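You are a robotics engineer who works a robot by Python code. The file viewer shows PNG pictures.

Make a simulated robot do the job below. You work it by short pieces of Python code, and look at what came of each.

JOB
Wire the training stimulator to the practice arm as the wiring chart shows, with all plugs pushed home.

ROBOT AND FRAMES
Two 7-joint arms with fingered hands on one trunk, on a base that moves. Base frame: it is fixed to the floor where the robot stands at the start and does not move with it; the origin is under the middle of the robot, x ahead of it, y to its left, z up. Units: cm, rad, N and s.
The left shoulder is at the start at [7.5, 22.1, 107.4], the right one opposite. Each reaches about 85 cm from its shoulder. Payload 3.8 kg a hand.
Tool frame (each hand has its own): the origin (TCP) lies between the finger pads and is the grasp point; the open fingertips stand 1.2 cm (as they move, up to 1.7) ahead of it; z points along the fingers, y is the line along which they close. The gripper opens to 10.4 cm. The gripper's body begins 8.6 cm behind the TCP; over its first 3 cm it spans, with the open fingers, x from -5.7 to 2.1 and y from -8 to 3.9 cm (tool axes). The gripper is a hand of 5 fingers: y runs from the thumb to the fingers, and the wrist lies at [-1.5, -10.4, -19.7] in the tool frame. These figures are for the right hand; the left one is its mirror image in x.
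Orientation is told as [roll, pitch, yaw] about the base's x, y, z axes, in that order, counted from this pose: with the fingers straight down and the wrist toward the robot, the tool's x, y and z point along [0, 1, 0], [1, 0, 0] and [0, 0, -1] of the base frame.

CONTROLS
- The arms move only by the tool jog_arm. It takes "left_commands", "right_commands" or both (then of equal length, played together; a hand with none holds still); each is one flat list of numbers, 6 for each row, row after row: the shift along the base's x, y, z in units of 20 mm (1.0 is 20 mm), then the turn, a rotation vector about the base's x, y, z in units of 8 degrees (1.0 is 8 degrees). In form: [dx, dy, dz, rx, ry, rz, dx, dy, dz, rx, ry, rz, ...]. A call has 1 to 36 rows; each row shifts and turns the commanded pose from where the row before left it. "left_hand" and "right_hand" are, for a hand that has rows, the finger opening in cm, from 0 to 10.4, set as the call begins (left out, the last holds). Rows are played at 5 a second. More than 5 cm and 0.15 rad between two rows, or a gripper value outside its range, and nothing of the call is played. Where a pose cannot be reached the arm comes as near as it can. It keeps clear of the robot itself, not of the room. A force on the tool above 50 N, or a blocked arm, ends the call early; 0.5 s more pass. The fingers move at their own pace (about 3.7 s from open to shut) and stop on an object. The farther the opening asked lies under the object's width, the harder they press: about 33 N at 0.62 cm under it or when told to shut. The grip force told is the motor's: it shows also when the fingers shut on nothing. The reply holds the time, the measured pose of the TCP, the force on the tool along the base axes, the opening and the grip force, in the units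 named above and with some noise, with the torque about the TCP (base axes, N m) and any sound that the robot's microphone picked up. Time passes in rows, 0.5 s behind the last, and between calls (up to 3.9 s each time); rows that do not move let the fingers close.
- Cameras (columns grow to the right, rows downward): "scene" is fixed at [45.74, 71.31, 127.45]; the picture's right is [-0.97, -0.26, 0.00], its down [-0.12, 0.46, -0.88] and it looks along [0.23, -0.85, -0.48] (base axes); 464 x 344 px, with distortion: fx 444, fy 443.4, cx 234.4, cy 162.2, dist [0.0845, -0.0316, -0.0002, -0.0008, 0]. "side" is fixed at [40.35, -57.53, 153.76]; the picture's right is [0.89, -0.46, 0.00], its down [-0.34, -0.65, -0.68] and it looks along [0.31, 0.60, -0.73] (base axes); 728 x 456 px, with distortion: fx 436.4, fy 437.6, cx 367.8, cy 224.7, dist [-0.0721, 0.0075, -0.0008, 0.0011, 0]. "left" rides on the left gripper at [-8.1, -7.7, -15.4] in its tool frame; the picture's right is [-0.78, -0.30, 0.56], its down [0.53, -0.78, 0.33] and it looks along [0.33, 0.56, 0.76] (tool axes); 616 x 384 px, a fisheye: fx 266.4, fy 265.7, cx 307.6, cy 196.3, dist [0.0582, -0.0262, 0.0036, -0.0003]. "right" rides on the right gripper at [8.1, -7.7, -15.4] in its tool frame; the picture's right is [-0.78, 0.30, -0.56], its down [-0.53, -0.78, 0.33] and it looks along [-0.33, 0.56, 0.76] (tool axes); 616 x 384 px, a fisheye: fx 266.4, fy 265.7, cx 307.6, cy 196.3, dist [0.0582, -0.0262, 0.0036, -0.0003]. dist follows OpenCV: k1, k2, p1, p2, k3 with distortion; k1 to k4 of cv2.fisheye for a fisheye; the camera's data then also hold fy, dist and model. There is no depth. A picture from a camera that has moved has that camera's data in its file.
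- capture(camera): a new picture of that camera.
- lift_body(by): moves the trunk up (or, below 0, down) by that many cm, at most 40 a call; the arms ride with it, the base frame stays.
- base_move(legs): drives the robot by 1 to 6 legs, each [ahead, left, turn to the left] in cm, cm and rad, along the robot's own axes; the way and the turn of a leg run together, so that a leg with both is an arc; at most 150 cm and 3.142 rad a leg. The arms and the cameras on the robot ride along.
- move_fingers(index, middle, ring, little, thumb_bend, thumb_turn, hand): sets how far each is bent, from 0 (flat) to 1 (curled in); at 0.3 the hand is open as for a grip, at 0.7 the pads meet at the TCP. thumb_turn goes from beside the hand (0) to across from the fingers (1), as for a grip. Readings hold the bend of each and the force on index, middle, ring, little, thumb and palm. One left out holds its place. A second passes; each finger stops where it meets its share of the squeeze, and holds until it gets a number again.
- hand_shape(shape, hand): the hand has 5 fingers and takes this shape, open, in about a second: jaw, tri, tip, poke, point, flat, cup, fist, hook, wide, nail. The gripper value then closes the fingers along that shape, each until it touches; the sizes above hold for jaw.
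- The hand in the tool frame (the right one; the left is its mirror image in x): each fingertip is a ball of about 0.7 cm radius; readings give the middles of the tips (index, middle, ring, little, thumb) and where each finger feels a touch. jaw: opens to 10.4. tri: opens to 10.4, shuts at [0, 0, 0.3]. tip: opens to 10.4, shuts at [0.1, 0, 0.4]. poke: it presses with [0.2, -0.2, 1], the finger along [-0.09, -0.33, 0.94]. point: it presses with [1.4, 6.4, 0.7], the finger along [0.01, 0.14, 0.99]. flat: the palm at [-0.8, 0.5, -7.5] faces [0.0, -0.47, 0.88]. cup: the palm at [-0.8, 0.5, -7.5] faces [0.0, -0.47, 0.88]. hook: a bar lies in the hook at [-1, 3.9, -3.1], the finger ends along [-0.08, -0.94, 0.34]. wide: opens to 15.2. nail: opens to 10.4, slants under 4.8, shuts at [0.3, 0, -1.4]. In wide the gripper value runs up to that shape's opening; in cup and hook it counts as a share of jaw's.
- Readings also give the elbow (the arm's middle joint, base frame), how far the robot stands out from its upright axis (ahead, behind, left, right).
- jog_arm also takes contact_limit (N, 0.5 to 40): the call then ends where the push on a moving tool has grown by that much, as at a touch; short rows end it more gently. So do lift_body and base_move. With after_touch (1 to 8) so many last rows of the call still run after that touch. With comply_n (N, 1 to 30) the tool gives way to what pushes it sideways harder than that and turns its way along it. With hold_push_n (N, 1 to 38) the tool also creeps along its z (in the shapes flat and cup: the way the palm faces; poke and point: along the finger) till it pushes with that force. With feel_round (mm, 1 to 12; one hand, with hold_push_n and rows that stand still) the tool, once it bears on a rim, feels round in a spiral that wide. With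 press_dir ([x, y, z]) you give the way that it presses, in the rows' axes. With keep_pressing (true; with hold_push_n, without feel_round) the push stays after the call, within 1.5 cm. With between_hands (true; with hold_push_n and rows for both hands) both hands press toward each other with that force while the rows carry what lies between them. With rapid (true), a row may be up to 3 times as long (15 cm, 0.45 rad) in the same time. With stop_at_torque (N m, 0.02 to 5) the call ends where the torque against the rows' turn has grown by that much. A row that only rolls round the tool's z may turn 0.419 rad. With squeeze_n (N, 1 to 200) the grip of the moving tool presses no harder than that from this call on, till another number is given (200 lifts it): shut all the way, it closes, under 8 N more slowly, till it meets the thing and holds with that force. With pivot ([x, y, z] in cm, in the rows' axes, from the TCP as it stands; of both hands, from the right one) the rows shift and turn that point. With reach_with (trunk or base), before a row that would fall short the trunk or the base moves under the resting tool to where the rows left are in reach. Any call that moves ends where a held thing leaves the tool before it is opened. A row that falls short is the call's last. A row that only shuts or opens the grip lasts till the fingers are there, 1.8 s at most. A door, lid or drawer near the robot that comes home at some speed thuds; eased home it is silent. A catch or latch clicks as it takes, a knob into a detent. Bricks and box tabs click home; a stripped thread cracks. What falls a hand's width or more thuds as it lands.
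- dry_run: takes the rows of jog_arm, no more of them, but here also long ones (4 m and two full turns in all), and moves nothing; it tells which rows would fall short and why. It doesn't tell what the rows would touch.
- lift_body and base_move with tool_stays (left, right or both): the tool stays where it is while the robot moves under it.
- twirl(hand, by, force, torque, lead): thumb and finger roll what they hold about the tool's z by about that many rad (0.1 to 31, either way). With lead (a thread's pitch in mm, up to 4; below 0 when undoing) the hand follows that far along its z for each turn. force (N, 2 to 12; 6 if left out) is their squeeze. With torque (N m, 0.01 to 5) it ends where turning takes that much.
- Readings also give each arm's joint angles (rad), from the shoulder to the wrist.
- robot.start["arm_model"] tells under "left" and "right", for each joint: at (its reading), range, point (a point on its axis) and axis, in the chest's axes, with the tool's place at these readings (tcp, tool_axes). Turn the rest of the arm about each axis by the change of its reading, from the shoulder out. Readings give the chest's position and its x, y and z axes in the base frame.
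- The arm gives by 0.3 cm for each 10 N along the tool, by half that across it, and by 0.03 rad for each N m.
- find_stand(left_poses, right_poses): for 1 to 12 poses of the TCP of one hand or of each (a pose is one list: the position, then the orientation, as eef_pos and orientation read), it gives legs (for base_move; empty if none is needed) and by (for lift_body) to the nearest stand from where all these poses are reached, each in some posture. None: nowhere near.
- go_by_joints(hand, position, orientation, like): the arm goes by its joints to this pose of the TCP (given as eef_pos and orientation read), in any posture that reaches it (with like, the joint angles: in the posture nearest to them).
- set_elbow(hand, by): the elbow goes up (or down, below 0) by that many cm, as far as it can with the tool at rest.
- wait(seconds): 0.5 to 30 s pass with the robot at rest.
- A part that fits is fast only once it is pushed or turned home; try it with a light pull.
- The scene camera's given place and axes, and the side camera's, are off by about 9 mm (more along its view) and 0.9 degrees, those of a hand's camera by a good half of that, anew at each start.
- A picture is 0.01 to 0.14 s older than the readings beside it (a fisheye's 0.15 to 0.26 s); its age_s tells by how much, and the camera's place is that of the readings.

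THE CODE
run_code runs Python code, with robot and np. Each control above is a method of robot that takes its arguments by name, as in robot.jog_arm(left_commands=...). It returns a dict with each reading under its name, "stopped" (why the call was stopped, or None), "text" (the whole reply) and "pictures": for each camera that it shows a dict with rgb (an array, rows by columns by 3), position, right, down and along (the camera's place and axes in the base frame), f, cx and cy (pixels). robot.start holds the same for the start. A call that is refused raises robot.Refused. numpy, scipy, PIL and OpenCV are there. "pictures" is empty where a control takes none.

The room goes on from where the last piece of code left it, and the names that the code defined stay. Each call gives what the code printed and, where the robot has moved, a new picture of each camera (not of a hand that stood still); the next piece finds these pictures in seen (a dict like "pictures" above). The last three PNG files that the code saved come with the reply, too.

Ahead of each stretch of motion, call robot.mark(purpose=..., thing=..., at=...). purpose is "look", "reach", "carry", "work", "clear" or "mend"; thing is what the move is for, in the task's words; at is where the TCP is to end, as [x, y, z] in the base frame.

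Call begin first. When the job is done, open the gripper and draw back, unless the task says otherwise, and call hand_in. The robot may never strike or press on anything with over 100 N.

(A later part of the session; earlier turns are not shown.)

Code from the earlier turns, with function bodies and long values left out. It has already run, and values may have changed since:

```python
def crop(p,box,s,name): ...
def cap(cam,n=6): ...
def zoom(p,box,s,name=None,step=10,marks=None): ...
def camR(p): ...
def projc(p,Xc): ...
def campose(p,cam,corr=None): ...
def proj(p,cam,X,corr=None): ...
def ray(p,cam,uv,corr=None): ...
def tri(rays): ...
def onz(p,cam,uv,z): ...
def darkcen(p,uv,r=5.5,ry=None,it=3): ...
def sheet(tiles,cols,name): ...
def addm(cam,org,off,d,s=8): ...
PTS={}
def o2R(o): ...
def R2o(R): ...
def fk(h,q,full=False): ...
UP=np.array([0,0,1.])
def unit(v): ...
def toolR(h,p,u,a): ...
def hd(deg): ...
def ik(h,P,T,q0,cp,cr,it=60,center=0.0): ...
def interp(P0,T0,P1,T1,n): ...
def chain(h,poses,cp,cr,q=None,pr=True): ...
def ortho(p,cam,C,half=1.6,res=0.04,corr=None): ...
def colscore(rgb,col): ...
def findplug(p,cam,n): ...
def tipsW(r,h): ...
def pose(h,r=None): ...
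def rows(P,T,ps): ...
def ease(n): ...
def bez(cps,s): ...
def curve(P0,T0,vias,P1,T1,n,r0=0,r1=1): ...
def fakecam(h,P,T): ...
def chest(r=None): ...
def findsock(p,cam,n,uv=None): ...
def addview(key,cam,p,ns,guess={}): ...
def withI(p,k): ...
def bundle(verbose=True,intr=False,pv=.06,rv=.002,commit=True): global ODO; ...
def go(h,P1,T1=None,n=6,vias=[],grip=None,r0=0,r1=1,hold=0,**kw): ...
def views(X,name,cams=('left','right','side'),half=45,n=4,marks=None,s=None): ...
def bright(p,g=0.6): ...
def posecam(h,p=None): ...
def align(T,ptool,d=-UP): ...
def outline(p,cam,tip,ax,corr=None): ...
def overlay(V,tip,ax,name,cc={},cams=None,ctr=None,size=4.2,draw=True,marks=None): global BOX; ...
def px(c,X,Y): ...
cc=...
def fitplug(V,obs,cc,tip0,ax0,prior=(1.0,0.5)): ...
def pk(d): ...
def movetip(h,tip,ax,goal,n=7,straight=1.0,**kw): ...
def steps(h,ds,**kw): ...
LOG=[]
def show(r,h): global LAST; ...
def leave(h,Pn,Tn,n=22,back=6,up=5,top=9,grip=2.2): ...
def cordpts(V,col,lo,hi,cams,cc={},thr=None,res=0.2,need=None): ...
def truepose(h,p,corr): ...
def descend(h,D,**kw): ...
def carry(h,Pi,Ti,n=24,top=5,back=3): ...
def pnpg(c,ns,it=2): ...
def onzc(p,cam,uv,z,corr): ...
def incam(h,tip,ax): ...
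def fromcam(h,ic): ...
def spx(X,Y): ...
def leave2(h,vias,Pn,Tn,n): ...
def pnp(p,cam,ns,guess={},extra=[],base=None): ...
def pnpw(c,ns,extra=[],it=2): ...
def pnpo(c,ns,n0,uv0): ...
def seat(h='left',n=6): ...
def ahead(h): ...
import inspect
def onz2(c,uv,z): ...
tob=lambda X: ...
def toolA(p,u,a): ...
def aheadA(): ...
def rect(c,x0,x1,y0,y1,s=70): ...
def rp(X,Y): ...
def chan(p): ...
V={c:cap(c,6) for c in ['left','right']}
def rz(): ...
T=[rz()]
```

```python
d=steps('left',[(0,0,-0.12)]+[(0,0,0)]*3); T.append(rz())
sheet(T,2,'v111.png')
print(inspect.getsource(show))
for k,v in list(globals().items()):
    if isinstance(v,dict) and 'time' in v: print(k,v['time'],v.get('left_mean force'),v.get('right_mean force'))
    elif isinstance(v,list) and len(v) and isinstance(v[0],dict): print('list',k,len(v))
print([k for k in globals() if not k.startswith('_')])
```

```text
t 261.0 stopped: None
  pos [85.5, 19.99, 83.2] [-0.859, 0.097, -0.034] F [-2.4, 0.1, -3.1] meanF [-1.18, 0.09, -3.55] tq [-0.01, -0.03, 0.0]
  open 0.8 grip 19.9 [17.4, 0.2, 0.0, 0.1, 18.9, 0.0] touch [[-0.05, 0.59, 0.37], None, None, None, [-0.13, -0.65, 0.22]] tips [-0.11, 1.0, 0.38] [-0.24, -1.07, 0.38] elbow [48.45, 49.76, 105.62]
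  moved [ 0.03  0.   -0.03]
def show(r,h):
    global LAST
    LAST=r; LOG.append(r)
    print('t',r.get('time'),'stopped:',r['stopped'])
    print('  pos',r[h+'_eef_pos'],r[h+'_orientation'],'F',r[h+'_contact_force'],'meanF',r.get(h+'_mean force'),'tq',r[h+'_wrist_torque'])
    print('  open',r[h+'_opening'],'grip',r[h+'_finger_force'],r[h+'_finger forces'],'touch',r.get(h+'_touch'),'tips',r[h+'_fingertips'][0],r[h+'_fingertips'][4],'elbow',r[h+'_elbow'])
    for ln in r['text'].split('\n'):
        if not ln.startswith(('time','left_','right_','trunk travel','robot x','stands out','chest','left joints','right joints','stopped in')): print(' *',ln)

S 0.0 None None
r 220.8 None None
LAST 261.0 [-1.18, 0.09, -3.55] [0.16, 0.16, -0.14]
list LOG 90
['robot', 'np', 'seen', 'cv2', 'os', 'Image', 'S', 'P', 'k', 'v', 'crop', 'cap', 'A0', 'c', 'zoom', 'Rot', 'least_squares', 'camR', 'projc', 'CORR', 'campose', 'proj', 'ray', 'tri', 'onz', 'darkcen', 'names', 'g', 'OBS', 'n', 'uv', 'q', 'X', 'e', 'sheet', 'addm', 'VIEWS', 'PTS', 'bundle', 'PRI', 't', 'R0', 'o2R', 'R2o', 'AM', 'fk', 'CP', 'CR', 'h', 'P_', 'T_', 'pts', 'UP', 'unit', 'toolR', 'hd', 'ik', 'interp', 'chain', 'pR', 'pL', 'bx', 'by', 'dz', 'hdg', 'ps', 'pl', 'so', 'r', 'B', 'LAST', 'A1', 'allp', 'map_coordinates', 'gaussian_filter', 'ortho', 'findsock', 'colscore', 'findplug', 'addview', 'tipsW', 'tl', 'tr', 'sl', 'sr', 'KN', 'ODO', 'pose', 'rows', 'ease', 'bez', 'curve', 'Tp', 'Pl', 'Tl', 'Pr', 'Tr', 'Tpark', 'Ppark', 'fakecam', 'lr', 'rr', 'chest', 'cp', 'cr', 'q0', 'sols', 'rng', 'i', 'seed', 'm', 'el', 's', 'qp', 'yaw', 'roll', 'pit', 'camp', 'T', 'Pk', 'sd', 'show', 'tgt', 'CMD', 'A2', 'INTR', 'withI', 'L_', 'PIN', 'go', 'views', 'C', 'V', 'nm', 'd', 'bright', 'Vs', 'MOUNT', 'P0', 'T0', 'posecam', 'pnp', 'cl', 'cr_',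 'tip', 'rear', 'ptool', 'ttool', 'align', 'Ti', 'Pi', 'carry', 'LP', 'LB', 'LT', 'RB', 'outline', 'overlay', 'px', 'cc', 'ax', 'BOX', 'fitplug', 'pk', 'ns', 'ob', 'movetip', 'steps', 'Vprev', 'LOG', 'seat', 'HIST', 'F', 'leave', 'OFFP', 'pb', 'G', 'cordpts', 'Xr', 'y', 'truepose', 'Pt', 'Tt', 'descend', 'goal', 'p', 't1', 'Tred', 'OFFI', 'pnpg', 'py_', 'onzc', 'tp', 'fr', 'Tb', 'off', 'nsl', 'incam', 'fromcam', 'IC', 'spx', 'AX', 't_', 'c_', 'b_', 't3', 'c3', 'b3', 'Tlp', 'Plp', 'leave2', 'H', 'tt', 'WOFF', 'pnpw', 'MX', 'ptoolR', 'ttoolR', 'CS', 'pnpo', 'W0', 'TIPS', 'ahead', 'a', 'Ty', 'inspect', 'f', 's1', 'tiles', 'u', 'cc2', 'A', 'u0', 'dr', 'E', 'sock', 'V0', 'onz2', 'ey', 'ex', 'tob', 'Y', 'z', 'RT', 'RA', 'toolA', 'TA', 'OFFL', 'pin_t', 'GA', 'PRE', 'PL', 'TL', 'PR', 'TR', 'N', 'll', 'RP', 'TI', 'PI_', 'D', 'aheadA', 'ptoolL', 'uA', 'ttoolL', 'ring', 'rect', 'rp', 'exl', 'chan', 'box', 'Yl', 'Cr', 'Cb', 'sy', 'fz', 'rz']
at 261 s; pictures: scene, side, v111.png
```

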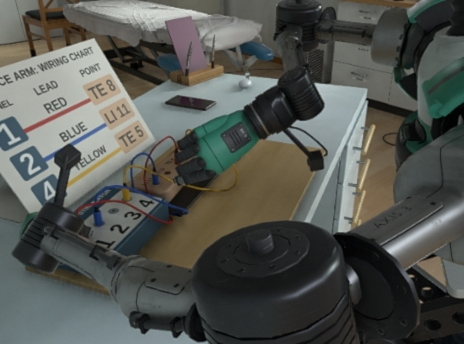

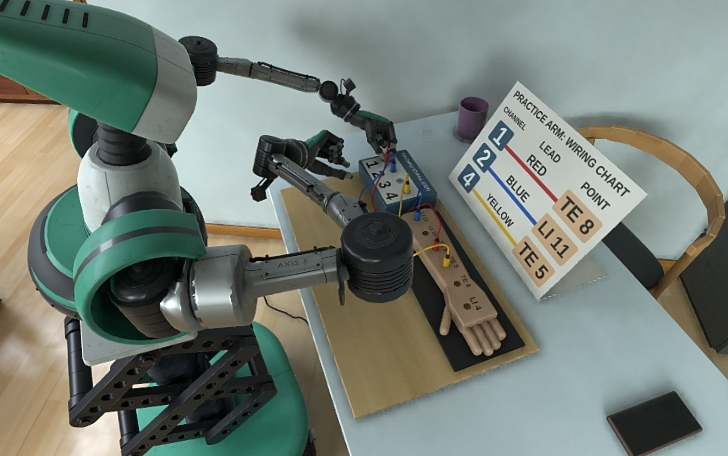

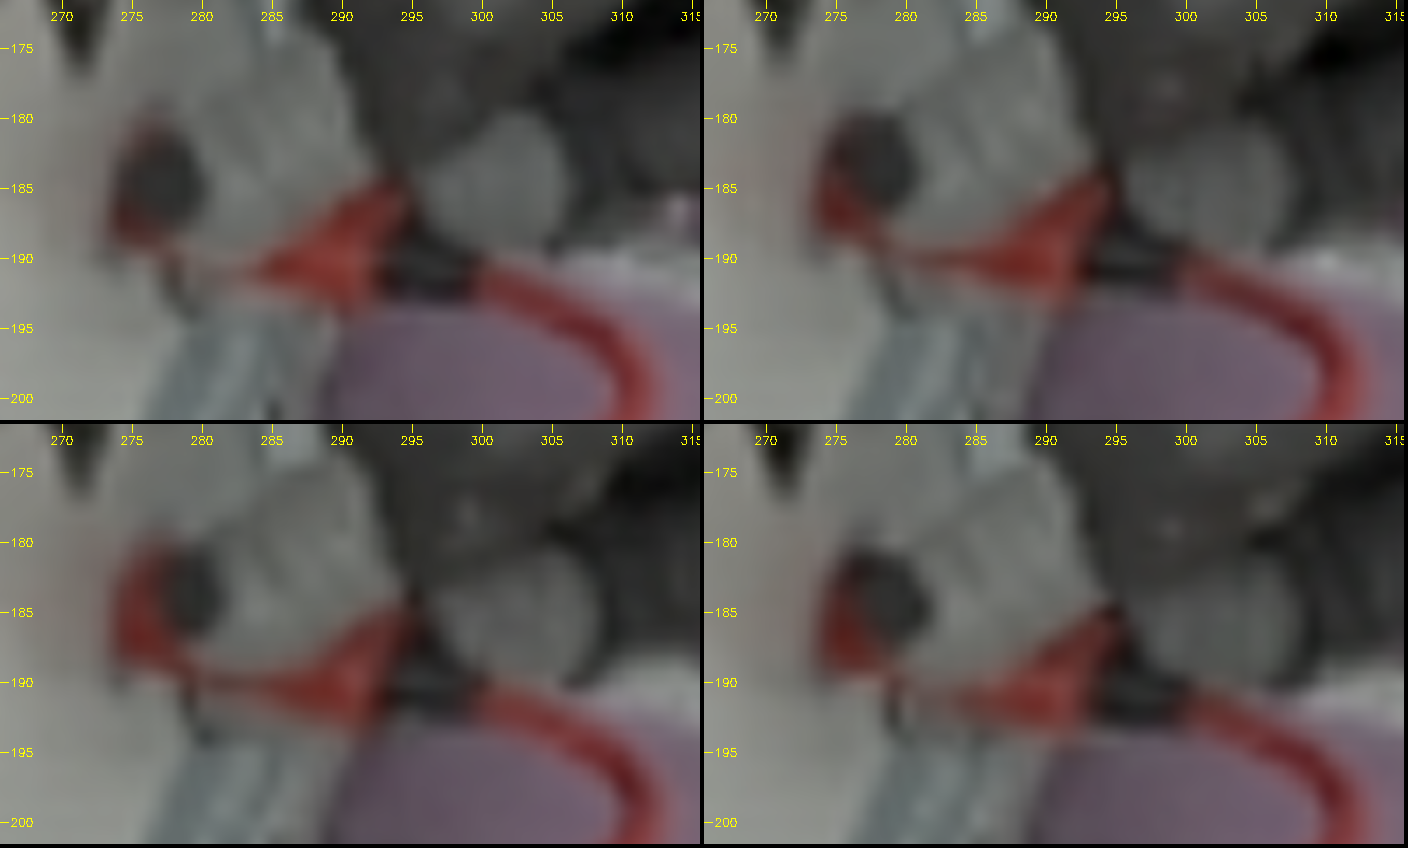

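```python
d=steps('left',[(-0.02,0,-0.25),(-0.02,0,-0.25),(0,0,-0.1)]+[(0,0,0)]*3); T.append(rz())
sheet(T[1:],2,'v112.png')
for r_ in LOG:
    h='left' if (r_['time']<128 or r_['time']>218) else 'right'
    if r_['left_finger_force']>4: h='left'
    if r_['right_finger_force']>4: h='right'
    print(r_['time'],h,r_[h+'_eef_pos'],'F',r_[h+'_contact_force'],'mean',r_.get(h+'_mean force'),'grip',r_[h+'_finger_force'],'op',r_[h+'_opening'],r_.get('heard',''),'STOP' if r_['stopped'] else '')
```

```text
, 0.4, 11.9] mean [-0.77, 0.52, 11.59] grip 20.3 op 0.38 snap 
42.1 left [80.35, -10.64, 83.08] F [0.5, -0.6, 0.1] mean [-0.34, 0.74, 0.01] grip 10.0 op 0.47  
43.6 left [80.39, -10.53, 83.34] F [-1.2, -1.5, -2.0] mean [-0.58, -1.12, -0.63] grip 20.5 op 0.48  
50.5 left [58.86, -30.32, 80.8] F [-1.1, -0.6, 0.2] mean None grip 0.0 op 2.03  
52.4 left [59.3, -30.43, 78.3] F [0.3, 0.9, 2.0] mean None grip 0.1 op 2.04  
54.8 left [59.28, -30.45, 78.28] F [-0.2, -2.0, 3.8] mean [0.19, -0.49, 3.04] grip 18.2 op 0.45  
61.1 left [81.39, -0.88, 85.63] F [-0.2, -0.4, 0.3] mean None grip 8.0 op 0.49  
62.4 left [81.15, -1.21, 84.37] F [0.1, -0.4, 0.2] mean None grip 7.8 op 0.59  
65.2 left [81.22, -1.25, 83.16] F [-1.6, 0.2, 5.2] mean [-1.17, -0.52, 4.96] grip 19.9 op 0.33  
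67.2 left [81.05, -1.21, 82.56] F [-2.1, 1.8, 13.5] mean [-2.06, 1.46, 13.88] grip 20.0 op 0.32 snap 
68.9 left [81.02, -1.25, 82.8] F [-5.8, -0.2, -4.3] mean [-6.09, 0.07, -4.06] grip 20.1 op 0.37  
77.0 left [55.38, -29.22, 80.65] F [0.4, 0.6, -0.7] mean None grip 0.1 op 2.03  
79.4 left [54.99, -29.3, 78.33] F [-0.4, 0.1, -0.2] mean None grip 0.3 op 2.45  STOP
82.1 left [55.06, -29.51, 78.47] F [-0.4, 0.0, 3.1] mean [0.56, -0.62, 4.2] grip 16.2 op 0.29  
87.8 left [79.78, -15.08, 84.76] F [0.6, -0.8, -0.5] mean None grip 15.6 op 0.27  
90.2 left [79.7, -15.56, 84.54] F [-0.7, 0.1, -0.2] mean None grip 15.9 op 0.34  
92.6 left [79.75, -15.68, 83.35] F [-0.2, 0.4, 5.2] mean [-0.66, -0.33, 6.0] grip 15.8 op 0.37  
94.9 left [79.43, -15.75, 82.07] F [-4.4, 0.5, 3.3] mean [-4.05, -0.31, 2.65] grip 5.5 op 0.01  
96.7 left [80.0, -15.48, 83.43] F [-0.2, 0.2, -0.1] mean None grip 0.0 op 2.13  
97.5 left [80.36, -15.48, 83.53] F [0.2, -0.3, 0.3] mean None grip 0.0 op 2.13  
99.9 left [80.34, -15.48, 83.51] F [-1.0, -0.8, -0.1] mean [-0.14, 0.01, 0.2] grip 19.9 op 0.75  
102.2 left [80.21, -15.48, 82.88] F [-1.0, 1.2, 16.9] mean [-0.46, 0.81, 16.07] grip 20.2 op 0.74  
103.8 left [80.12, -15.34, 82.64] F [0.5, 0.5, 16.3] mean [-0.69, 0.62, 15.84] grip 20.0 op 0.69 snap 
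105.7 left [80.31, -15.24, 82.99] F [-2.3, 0.5, 0.2] mean [-1.73, 0.5, -0.2] grip 19.4 op 0.69  
106.7 left [80.3, -15.15, 83.09] F [-2.6, 0.6, -0.1] mean [-1.67, 1.05, -0.03] grip 20.0 op 0.69  
115.2 left [79.96, 35.68, 89.71] F [0.5, -1.2, 0.1] mean None grip 0.0 op 2.37  
117.9 left [80.97, 45.79, 89.91] F [0.4, -0.8, 1.3] mean None grip 0.1 op 2.37  
125.2 left [80.96, 45.86, 89.81] F [-0.3, -0.5, 0.1] mean None grip 0.1 op 2.37  
126.4 left [80.97, 45.85, 89.85] F [-0.4, -0.6, -0.4] mean None grip 0.0 op 2.37  
128.3 right [60.2, 22.17, 78.28] F [-0.1, -1.1, 2.7] mean None grip 0.0 op 2.21  
130.7 right [60.25, 22.63, 78.22] F [0.1, 0.1, 2.2] mean None grip 0.2 op 2.29  
133.1 right [60.28, 22.72, 78.14] F [0.2, 0.7, 2.3] mean [-0.48, -0.82, 2.88] grip 9.7 op 0.88  
139.0 right [83.22, 7.37, 86.33] F [0.5, -0.6, 0.0] mean None grip 8.9 op 0.73  
140.8 right [83.29, 7.7, 85.79] F [-0.2, 0.9, 0.0] mean None grip 8.5 op 0.82  
143.2 right [83.03, 7.74, 84.68] F [-0.4, 1.8, 2.7] mean [-0.3, 1.65, 3.18] grip 9.1 op 0.78  
145.4 right [82.81, 7.47, 83.21] F [-2.9, 1.0, 3.0] mean [-2.65, 2.35, 2.45] grip 5.2 op 0.57  
147.1 right [83.62, 7.46, 84.71] F [-0.1, -0.7, 0.7] mean None grip 0.1 op 2.32  
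149.8 right [83.61, 7.5, 84.69] F [0.3, 0.3, 1.4] mean [-0.34, 0.31, 0.29] grip 15.5 op 0.73  
152.1 right [83.21, 7.52, 83.82] F [-0.8, 1.4, 16.3] mean [-1.21, 2.16, 16.1] grip 20.3 op 0.69 snap 
153.9 right [83.55, 7.35, 84.51] F [-1.0, 2.7, -0.5] mean [-1.51, 1.93, -0.99] grip 12.4 op 0.7  
161.0 right [65.79, 21.66, 80.64] F [-0.3, 0.1, 0.0] mean None grip 0.1 op 2.36  
163.5 right [66.12, 21.86, 78.21] F [0.0, -0.7, 3.0] mean None grip 0.1 op 2.09  STOP
165.8 right [66.09, 21.93, 78.19] F [-0.9, 0.4, 5.1] mean [-0.93, -0.21, 4.92] grip 10.0 op 0.62  
171.5 right [84.13, 15.87, 86.21] F [0.6, -0.4, -0.4] mean None grip 4.6 op 0.62  
173.6 right [84.01, 15.88, 84.47] F [-0.6, 1.0, 2.9] mean [-0.18, 0.66, 3.33] grip 9.6 op 0.65  
174.9 right [83.98, 15.87, 84.43] F [-2.9, -0.5, 2.4] mean [-5.18, 0.45, 4.16] grip 5.1 op 0.5  STOP
177.1 right [84.68, 15.54, 84.63] F [0.6, 0.1, 0.2] mean None grip 0.1 op 2.09  
179.5 right [84.67, 15.57, 84.63] F [1.0, 1.0, 1.4] mean [0.14, 0.95, 0.41] grip 20.3 op 0.7  
181.7 right [84.62, 15.6, 83.7] F [1.5, 2.3, 14.8] mean [2.21, 2.41, 14.39] grip 19.9 op 0.7 snap 
184.0 right [84.77, 15.72, 84.24] F [2.3, 0.7, -1.7] mean [0.72, 0.67, -0.44] grip 12.3 op 0.76  
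184.9 right [84.56, 15.69, 85.14] F [0.4, -0.4, -2.5] mean [0.23, -0.21, -2.31] grip 12.2 op 0.64  
186.6 right [84.58, 15.57, 85.7] F [0.2, 0.1, 0.2] mean [0.04, 0.04, 0.18] grip 20.1 op 0.44 pop 
188.1 right [84.7, 15.63, 85.66] F [-1.0, -0.1, -0.5] mean None grip 20.0 op 0.44  
189.4 right [84.54, 15.63, 84.74] F [-0.4, 2.1, 3.8] mean None grip 20.4 op 0.44  
191.7 right [84.45, 15.65, 83.63] F [1.0, 3.0, 15.9] mean [0.85, 2.84, 15.34] grip 20.0 op 0.43 snap 
193.0 right [84.53, 15.57, 83.83] F [0.1, 0.4, -0.8] mean [-0.32, 0.52, 0.0] grip 19.9 op 0.47  
194.1 right [84.55, 15.67, 84.01] F [-0.4, -0.8, -3.6] mean None grip 20.2 op 0.48  STOP
200.4 right [70.82, 21.53, 80.6] F [0.5, -0.3, 0.3] mean None grip 0.1 op 2.22  
202.6 right [70.68, 21.28, 78.24] F [0.1, -0.7, 3.1] mean None grip 0.1 op 2.17  STOP
205.3 right [70.5, 21.48, 78.18] F [-0.3, -1.3, 5.3] mean [-0.37, -0.16, 3.92] grip 9.8 op 0.55  
210.6 right [85.01, 20.05, 86.1] F [-0.7, 1.1, 1.0] mean None grip 4.6 op 0.67  
216.8 right [84.98, 20.08, 86.12] F [0.2, -0.4, -0.8] mean [-0.2, -0.09, 0.16] grip 3.0 op 0.0  
220.8 left [81.54, 25.47, 81.05] F [-0.6, -0.1, 0.5] mean None grip 0.1 op 1.77  
220.8 left [81.54, 25.47, 81.05] F [-0.6, -0.1, 0.5] mean None grip 0.1 op 1.77  
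222.5 left [81.66, 24.31, 78.81] F [-0.1, -0.1, -0.4] mean None grip 0.0 op 1.77  
224.9 left [81.7, 24.39, 79.02] F [-0.3, -0.1, 0.5] mean [0.02, 0.11, 0.06] grip 6.9 op 0.66  
225.4 left [81.7, 24.38, 79.02] F [-0.4, -0.4, 0.8] mean [-0.51, -0.05, 0.07] grip 6.2 op 0.72  
225.9 left [81.69, 24.38, 79.02] F [0.2, 0.0, 0.0] mean [0.16, 0.11, -0.28] grip 6.9 op 0.72  
230.0 left [85.64, 19.53, 85.93] F [-0.9, 0.4, -0.2] mean None grip 6.8 op 0.83  
231.4 left [85.15, 19.75, 85.49] F [0.2, -0.2, 0.0] mean None grip 6.8 op 0.83  
233.3 left [85.34, 19.65, 84.88] F [-0.4, -0.9, 0.8] mean None grip 11.6 op 0.83  STOP
236.1 left [85.27, 19.33, 84.41] F [-0.4, -4.3, 1.5] mean None grip 15.3 op 0.89  STOP
236.6 left [85.36, 19.17, 84.5] F [-1.5, -3.9, 2.1] mean [-0.9, -4.53, 2.06] grip 15.3 op 0.72  
239.6 left [85.48, 19.76, 84.18] F [0.3, -0.2, 0.4] mean [-0.11, 0.13, -0.08] grip 0.1 op 1.72  
241.2 left [85.4, 20.02, 84.14] F [1.2, -0.5, -0.1] mean [0.18, -0.47, 0.39] grip 19.7 op 0.79  
243.7 left [85.62, 19.9, 83.32] F [-1.2, -2.3, 13.4] mean [-1.27, -1.0, 12.88] grip 20.0 op 0.8 snap 
245.0 left [85.53, 19.95, 83.33] F [0.4, -2.1, 1.3] mean [-1.02, -1.26, 1.94] grip 19.8 op 0.8  
246.6 left [85.43, 19.96, 83.49] F [-2.2, -2.5, -1.1] mean [-1.43, -1.86, 0.06] grip 19.9 op 0.75  
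248.1 left [85.46, 19.9, 83.81] F [-0.8, 0.2, 0.2] mean None grip 19.5 op 0.76  STOP
248.9 left [85.48, 19.95, 83.77] F [0.2, -0.3, 0.4] mean [-0.03, -0.21, 0.01] grip 20.0 op 0.75  
250.6 left [85.6, 19.84, 84.2] F [0.2, -0.1, 0.6] mean [-0.13, -0.5, -0.05] grip 20.0 op 0.75  
251.7 left [85.41, 20.2, 84.89] F [0.1, 0.0, -0.7] mean [-0.57, 0.05, 0.18] grip 20.3 op 0.75 pop 
253.3 left [85.73, 19.91, 84.33] F [1.6, 0.2, 1.3] mean None grip 19.8 op 0.75  
256.4 left [85.5, 20.06, 82.95] F [3.3, -0.7, 20.7] mean [2.77, -1.33, 20.52] grip 19.6 op 0.83 snap 
258.3 left [85.53, 19.96, 83.26] F [3.9, -1.7, 0.9] mean [4.07, -1.83, 1.28] grip 20.2 op 0.82  
260.2 left [85.47, 19.99, 83.23] F [-0.9, 0.0, -3.7] mean [-0.19, -0.57, -3.42] grip 20.4 op 0.8  
261.0 left [85.5, 19.99, 83.2] F [-2.4, 0.1, -3.1] mean [-1.18, 0.09, -3.55] grip 19.9 op 0.8  
262.3 left [85.49, 20.05, 83.16] F [-1.0, 1.1, 6.5] mean [-1.03, 0.99, 6.16] grip 20.3 op 0.71
at 262 s; pictures: scene, side, v112.png
```

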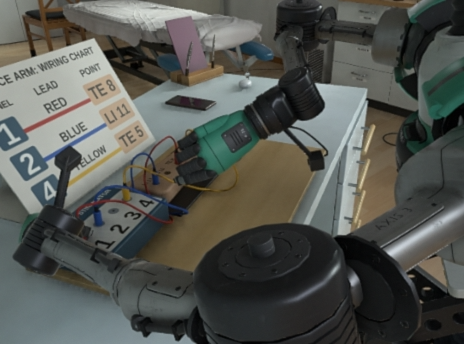

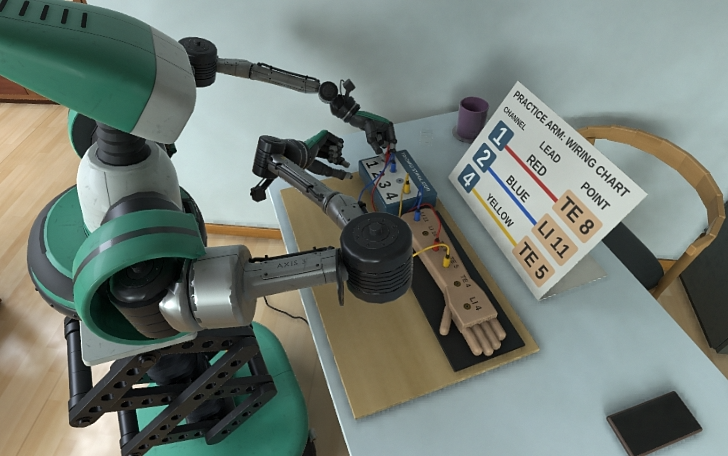

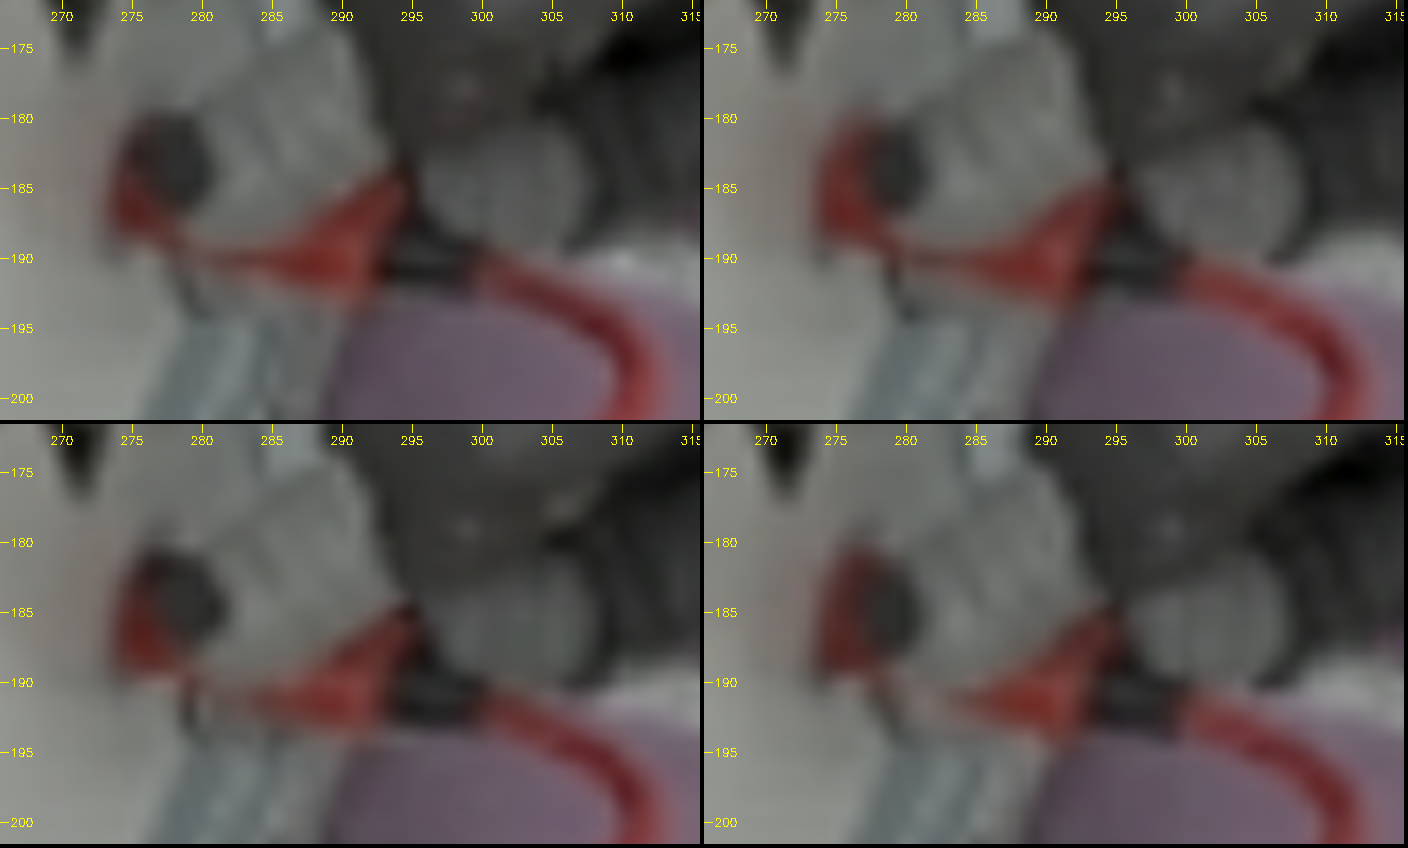

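```python
for r_ in LOG[:16]:
    h='left'
    print(r_['time'],r_[h+'_eef_pos'],r_[h+'_orientation'],'mean',r_.get(h+'_mean force'),'grip',r_[h+'_finger_force'],r_.get('heard',''),r_['robot x, y, heading'])
for r_ in LOG:
    if r_['time'] in (68.9,106.7): print(r_['time'],r_['left_orientation'],r_['robot x, y, heading'])
    if r_['time'] in (153.9,): print(r_['time'],r_['right_orientation'],r_['robot x, y, heading'])
V={c:cap(c,8) for c in ['left','right','scene','side']}
zoom(bright(V['left'],.7),(290,150,600,384),4.6,'v113.png',20)
zoom(bright(V['right'],.7),(60,150,360,384),4.6,'v114.png',20)
sheet([zoom(bright(V['scene'],.7),(70,110,260,250),6,None,20),zoom(bright(V['side'],.7),(330,130,520,290),6,None,20)],1,'v115.png')
```

```text
34.3 [80.48, -10.55, 83.46] [1.016, 0.019, -1.368] mean None grip 0.1  [21.54, -5.16, -0.007]
36.4 [80.53, -10.75, 83.38] [1.016, 0.019, -1.368] mean [-0.52, -0.23, 0.3] grip 9.0  [21.54, -5.16, -0.007]
38.2 [80.35, -10.66, 83.3] [1.023, 0.014, -1.368] mean [-0.6, -1.04, 9.44] grip 19.7  [21.54, -5.16, -0.007]
39.8 [80.33, -10.71, 82.77] [1.026, 0.014, -1.366] mean [-0.77, 0.52, 11.59] grip 20.3 snap [21.54, -5.16, -0.007]
42.1 [80.35, -10.64, 83.08] [1.014, 0.02, -1.367] mean [-0.34, 0.74, 0.01] grip 10.0  [21.54, -5.16, -0.007]
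43.6 [80.39, -10.53, 83.34] [1.011, 0.02, -1.369] mean [-0.58, -1.12, -0.63] grip 20.5  [21.54, -5.16, -0.007]
50.5 [58.86, -30.32, 80.8] [-0.61, 0.001, -0.127] mean None grip 0.0  [21.54, -5.16, -0.007]
52.4 [59.3, -30.43, 78.3] [-0.612, 0.003, -0.13] mean None grip 0.1  [21.54, -5.16, -0.007]
54.8 [59.28, -30.45, 78.28] [-0.615, 0.003, -0.129] mean [0.19, -0.49, 3.04] grip 18.2  [21.54, -5.16, -0.007]
61.1 [81.39, -0.88, 85.63] [0.993, 0.011, -1.468] mean None grip 8.0  [21.54, -5.16, -0.007]
62.4 [81.15, -1.21, 84.37] [0.987, 0.03, -1.468] mean None grip 7.8  [21.54, -5.16, -0.007]
65.2 [81.22, -1.25, 83.16] [0.991, 0.028, -1.47] mean [-1.17, -0.52, 4.96] grip 19.9  [21.54, -5.16, -0.007]
67.2 [81.05, -1.21, 82.56] [0.999, 0.028, -1.469] mean [-2.06, 1.46, 13.88] grip 20.0 snap [21.54, -5.16, -0.007]
68.9 [81.02, -1.25, 82.8] [0.98, 0.031, -1.471] mean [-6.09, 0.07, -4.06] grip 20.1  [21.53, -5.16, -0.007]
77.0 [55.38, -29.22, 80.65] [-0.602, 0.006, -0.115] mean None grip 0.1  [21.54, -5.16, -0.007]
79.4 [54.99, -29.3, 78.33] [-0.602, 0.004, -0.115] mean None grip 0.3  [21.54, -5.16, -0.007]
68.9 [0.98, 0.031, -1.471] [21.53, -5.16, -0.007]
106.7 [0.968, -0.02, -1.31] [21.54, -5.16, -0.007]
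153.9 [-0.941, 0.107, 1.278] [22.66, 4.99, -0.001]
at 262 s; pictures: v113.png, v114.png, v115.png
```

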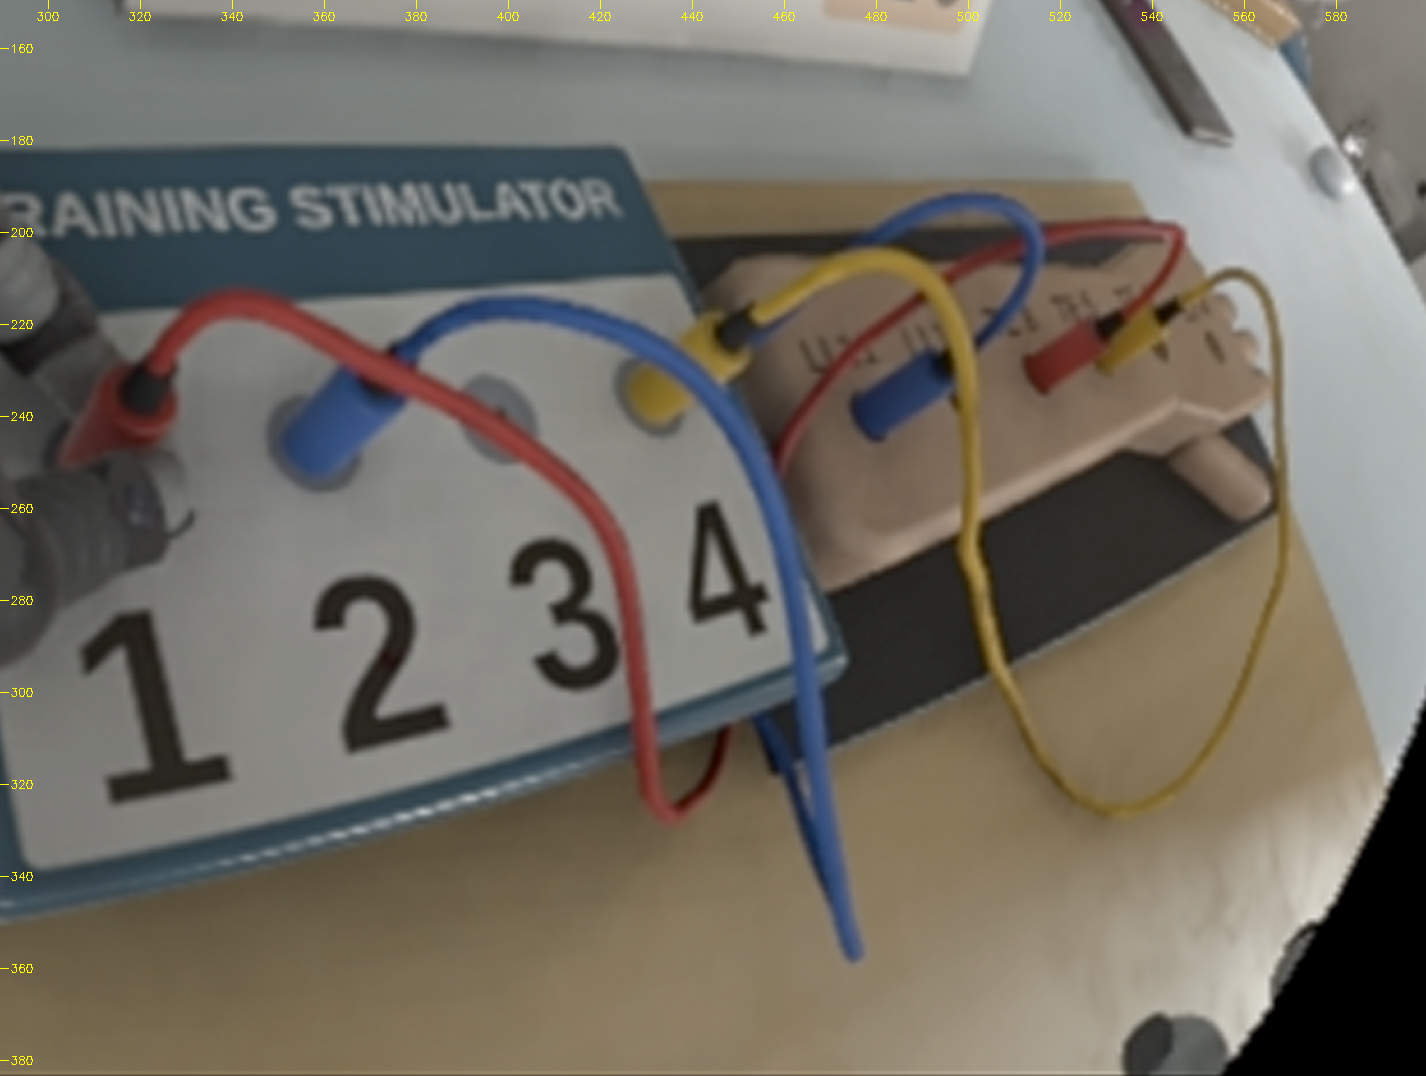

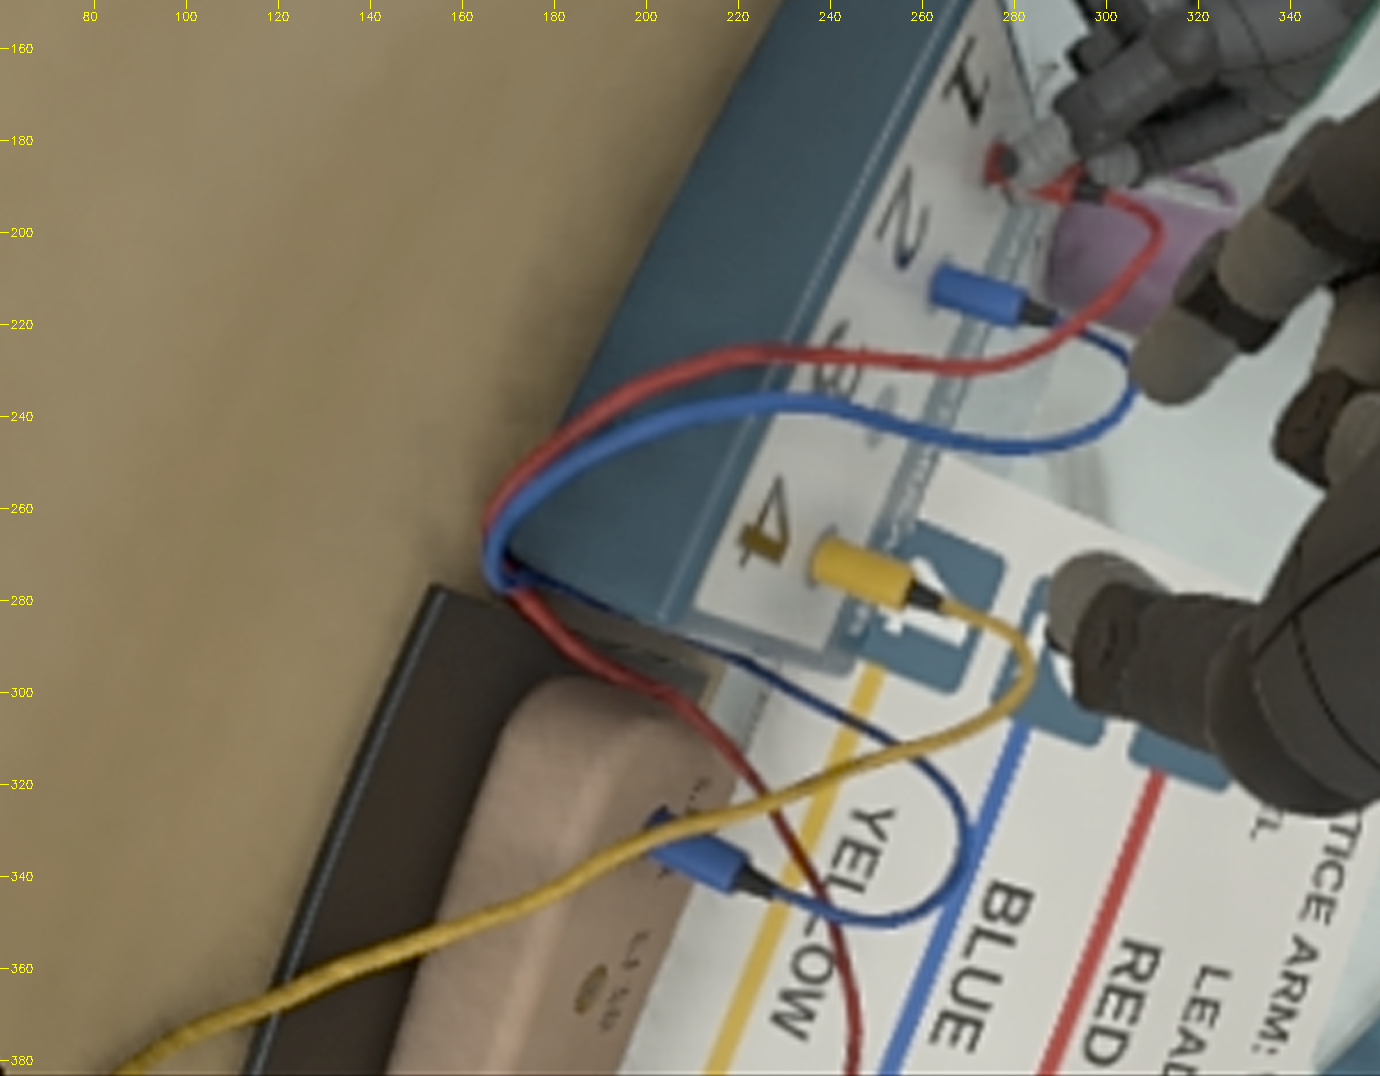

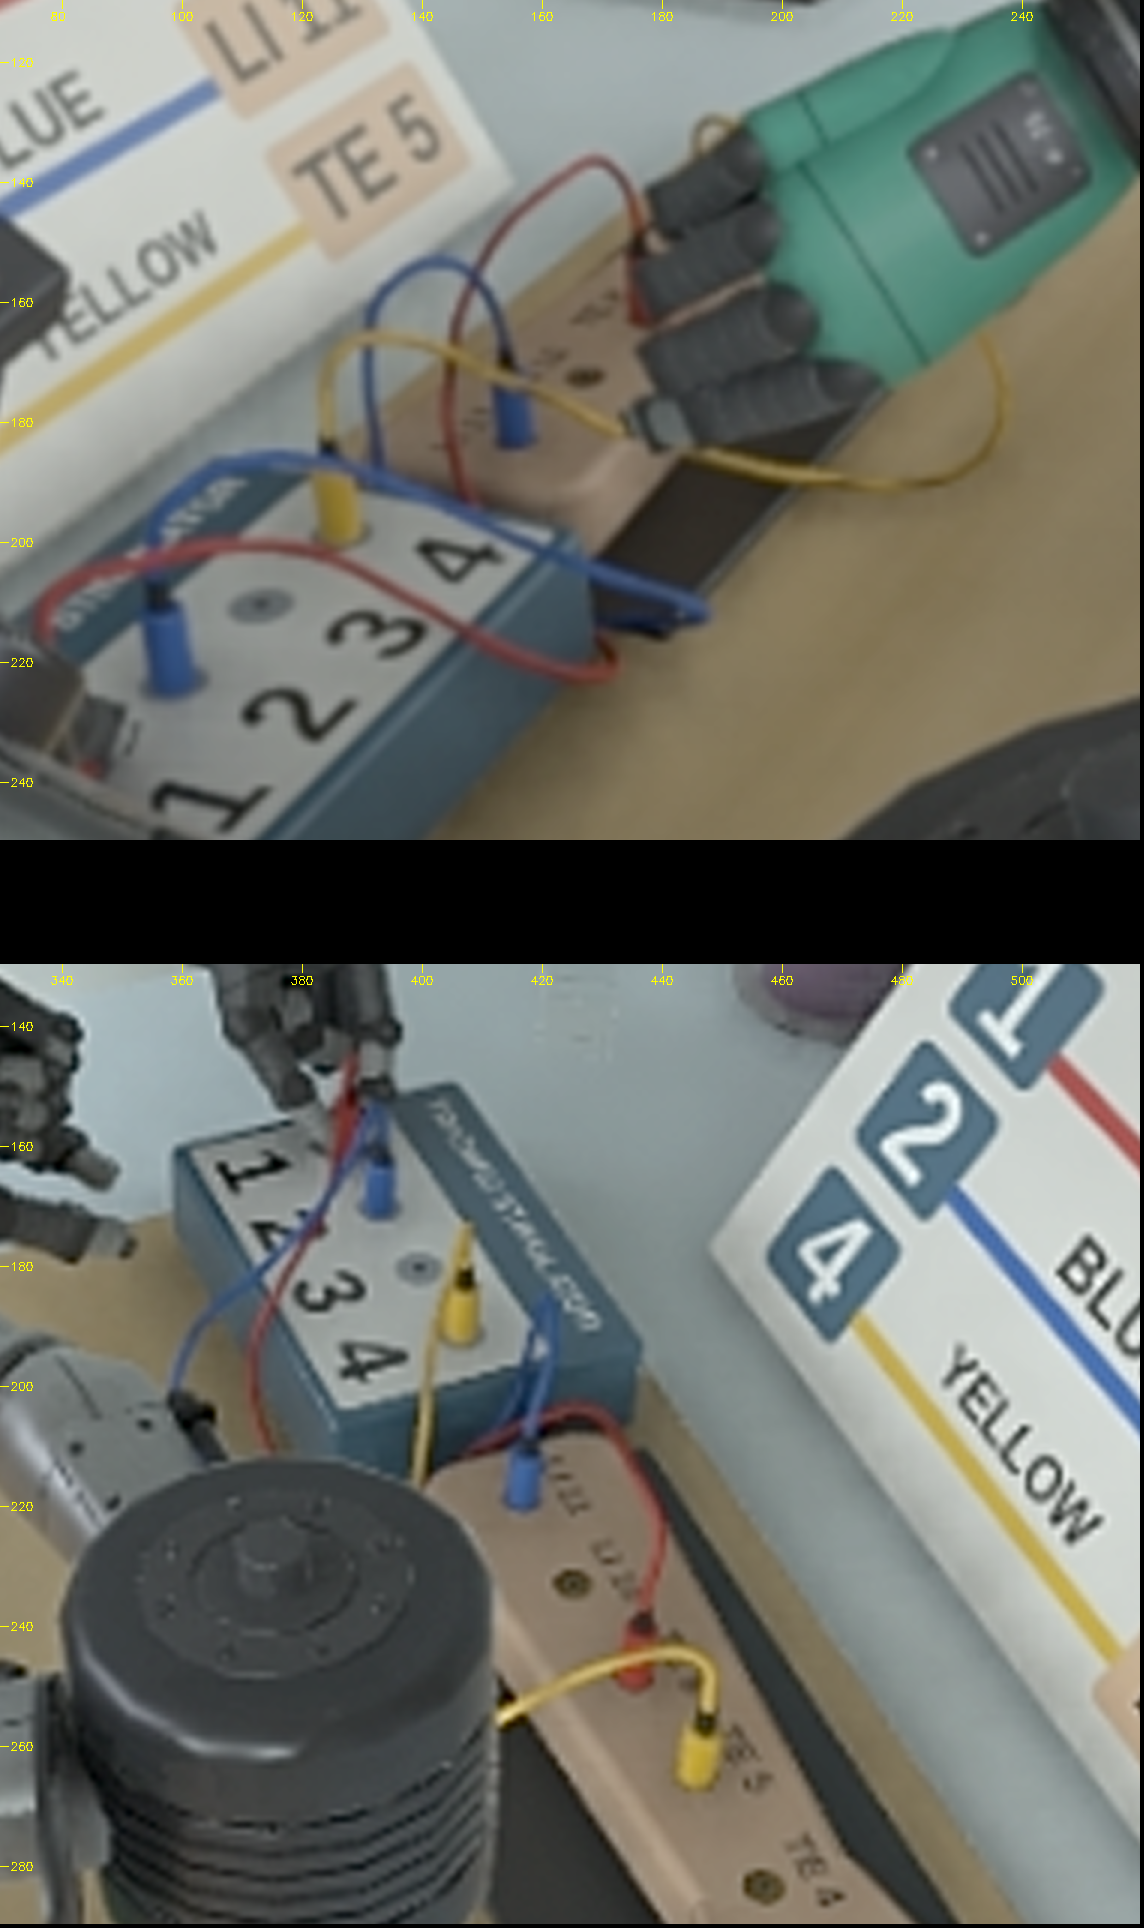

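```python
ORG=dict(left=(290,150,4.6,0),right=(60,150,4.6,0),scene=(70,110,6,0),side=(330,130,6,964))
def sp(c,L):
    x0,y0,s,oy=ORG[c]; L=np.array(L,float); return np.stack([x0+(L[:,0]+.5)/s-.5,y0+(L[:,1]-oy+.5)/s-.5],1)
PLY=dict(
rA=dict(left=[(160,360),(190,315),(235,298),(300,330),(400,382),(500,432),(590,500),(625,580),(640,700),(655,800),(680,815)],right=[(1105,197),(1150,215),(1155,245),(1110,300),(1040,350),(970,367),(850,358),(750,352),(650,385),(560,445),(500,505),(490,540)],scene=[(45,640),(45,600),(100,570),(230,545),(340,560),(450,620),(540,668),(600,675),(612,655)],side=[(350,1060),(340,1150),(310,1240),(262,1320),(255,1390),(272,1450)]),
bA=dict(left=[(410,352),(450,318),(510,305),(600,330),(700,380),(760,480),(795,600),(815,750),(835,880),(855,958)],right=[(1058,325),(1110,350),(1135,385),(1100,428),(1020,447),(920,430),(800,400),(700,408),(600,445),(520,505),(492,555),(505,585)],scene=[(152,560),(155,520),(210,468),(280,457),(370,480),(500,530),(620,580),(705,612)],side=[(378,1150),(375,1110),(340,1170),(300,1235),(200,1320),(175,1390),(190,1450)]),
y=dict(left=[(755,312),(810,280),(880,258),(935,285),(962,360),(970,480),(975,580),(1000,680),(1050,770),(1115,810),(1180,780),(1245,680),(1280,580),(1282,450),(1275,330),(1240,272),(1180,303)],right=[(942,605),(1000,630),(1027,670),(1000,712),(900,752),(750,810),(620,855),(500,920),(350,965),(200,1030),(120,1072)],scene=[(328,440),(328,375),(360,340),(420,343),(520,385),(620,432),(720,462),(820,478),(920,485),(985,460),(1005,400),(985,335),(740,125),(710,118),(695,150),(700,200)],side=[(463,1268),(468,1222),(445,1300),(428,1370),(420,1480),(405,1650),(330,1770),(295,1830),(340,1822),(497,1722),(580,1680),(660,1655),(705,1668),(708,1712)]),
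bB=dict(left=[(975,345),(1020,300),(1037,245),(980,200),(920,212),(860,245)],right=[(775,893),(830,915),(890,920),(950,880),(965,830),(930,770),(830,710),(730,658)],scene=[(505,350),(490,300),(440,260),(390,280),(368,340),(378,465)],side=[(528,1440),(550,1360),(550,1295),(525,1350),(500,1425)]),
rB=dict(left=[(1125,313),(1165,275),(1180,232),(1120,225),(1020,245),(930,290),(840,360),(785,450)],right=[(855,1070),(850,1000),(825,900),(770,810),(690,710),(590,660),(510,590)],scene=[(637,240),(625,185),(595,160),(540,190),(480,270),(450,380),(455,470),(470,505)],side=[(645,1612),(660,1530),(640,1460),(595,1410),(540,1418),(470,1452)]))
pnpw('left',[],extra=[(PTS['c2'],sp('left',[(315,443)])[0],.3),(PTS['c3'],sp('left',[(498,420)])[0],.3),(PTS['c4'],sp('left',[(652,395)])[0],.3),(PTS['LI4'],sp('left',[(1215,348)])[0],.5)],it=1)
pnpw('right',[],extra=[(PTS['c3'],sp('right',[(884,415)])[0],.4),(PTS['c1'],np.array([275.5,185.0]),.3),(PTS['LI10'],sp('right',[(592,990)])[0],.3)],it=1)
def dpl(uv,L):
    a=L[:-1]; b=L[1:]-a; t=np.clip(((uv[:,None]-a)*b).sum(2)/(b*b).sum(1),0,1); return np.linalg.norm(uv[:,None]-a-t[...,None]*b,axis=2).min(1)
CORD={}
for k,st in dict(rA='c1',bA='c2',y='c4',bB='LI11',rB='TE8').items():
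    ds=np.arange(10,60,.1); Xs=[]; Cs=[]
    for uv in sp('left',PLY[k]['left']):
        t,v=ray(V['left'],'left',uv,cc['left']); X=t+ds[:,None]*v; C=np.zeros(len(ds))
        for c in ['right','scene','side']:
            q=proj(V[c],c,X,cc.get(c)); e=np.minimum(dpl(q,sp(c,PLY[k][c])),6)**2
            if c=='right': e=np.where(q[:,1]>383,1.5,e*.5)
            C+=e
        Xs.append(X); Cs.append(C+100*(X[:,2]<76.5))
    acc=Cs[0]+np.linalg.norm(Xs[0]-PTS[st]-UP*3.6,axis=1)**2*5; bp=[]
    for i in range(1,len(Xs)):
        M=acc[None]+np.linalg.norm(Xs[i][:,None]-Xs[i-1][None],axis=2)**2*.3; bp.append(M.argmin(1)); acc=M.min(1)+Cs[i]
    j=acc.argmin(); out=[Xs[-1][j]]
    for i in range(len(Xs)-2,-1,-1): j=bp[i][j]; out.append(Xs[i][j])
    CORD[k]=np.array(out[::-1]); print(k,np.round(CORD[k],1).tolist())
for nm,uv in dict(chartL=[448,178],chartR=[538,300]).items(): print(nm,onz(V['side'],'side',uv,75.9))
print(tri([ray(V['side'],'side',[649,195]),ray(V['scene'],'scene',[93,38])]))
```

```text
left shift world [-0.266  0.621 -0.135] [-0.125  0.126  0.098] post [[-0.1, -0.6], [0.2, -0.1], [-0.1, 1.2], [-0.1, -1.2]]
right shift world [-0.378  0.542 -0.185] [ 0.07   0.294 -0.009] post [[-0.8, 0.2], [0.3, -0.1], [0.1, 0.0]]
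rA [[85.3, 20.4, 85.6], [85.6, 20.1, 86.4], [85.4, 19.7, 87.0], [84.6, 19.1, 87.3], [83.7, 17.7, 87.1], [82.7, 16.0, 86.6], [81.5, 14.2, 85.7], [80.1, 13.3, 84.7], [78.1, 12.3, 82.7], [76.0, 10.6, 80.0], [75.4, 9.9, 79.7]]
bA [[84.7, 16.1, 85.5], [84.7, 15.9, 86.5], [84.3, 15.5, 87.4], [83.3, 14.8, 88.2], [82.2, 13.4, 88.2], [80.5, 12.4, 87.5], [78.6, 11.6, 86.4], [76.1, 11.2, 85.1], [73.6, 10.8, 84.0], [71.5, 9.4, 82.4]]
y [[83.9, 7.6, 85.3], [83.7, 7.5, 86.8], [83.4, 6.9, 88.0], [82.5, 5.7, 88.1], [81.1, 4.5, 87.1], [79.0, 1.9, 84.3], [76.6, -1.8, 80.7], [73.3, -5.0, 77.9], [69.6, -7.2, 76.8], [67.2, -8.7, 77.6], [67.0, -10.0, 79.4], [69.3, -9.8, 82.9], [71.8, -9.2, 85.5], [74.6, -13.0, 85.8], [77.8, -14.1, 87.1], [79.9, -15.0, 86.7], [80.3, -15.2, 84.3]]
bB [[81.8, -0.9, 84.5], [82.0, -0.7, 86.3], [82.6, 0.7, 88.1], [84.0, 1.8, 88.0], [84.5, 2.8, 87.0], [84.6, 3.3, 85.6]]
rB [[80.8, -10.3, 84.4], [81.0, -10.2, 86.2], [81.7, -8.9, 87.7], [82.5, -4.8, 87.9], [83.3, -2.4, 86.2], [83.5, -0.5, 84.4], [83.1, 1.3, 82.2], [81.8, 2.7, 80.4]]
chartL [100.466  12.111  75.9  ]
chartR [ 95.551 -29.623  75.9  ]
(array([110.687, -31.633, 102.076]), [np.float64(0.028916473391681897), np.float64(0.028916473391728703)])
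at 262 s; pictures: none, as the robot has not moved
```

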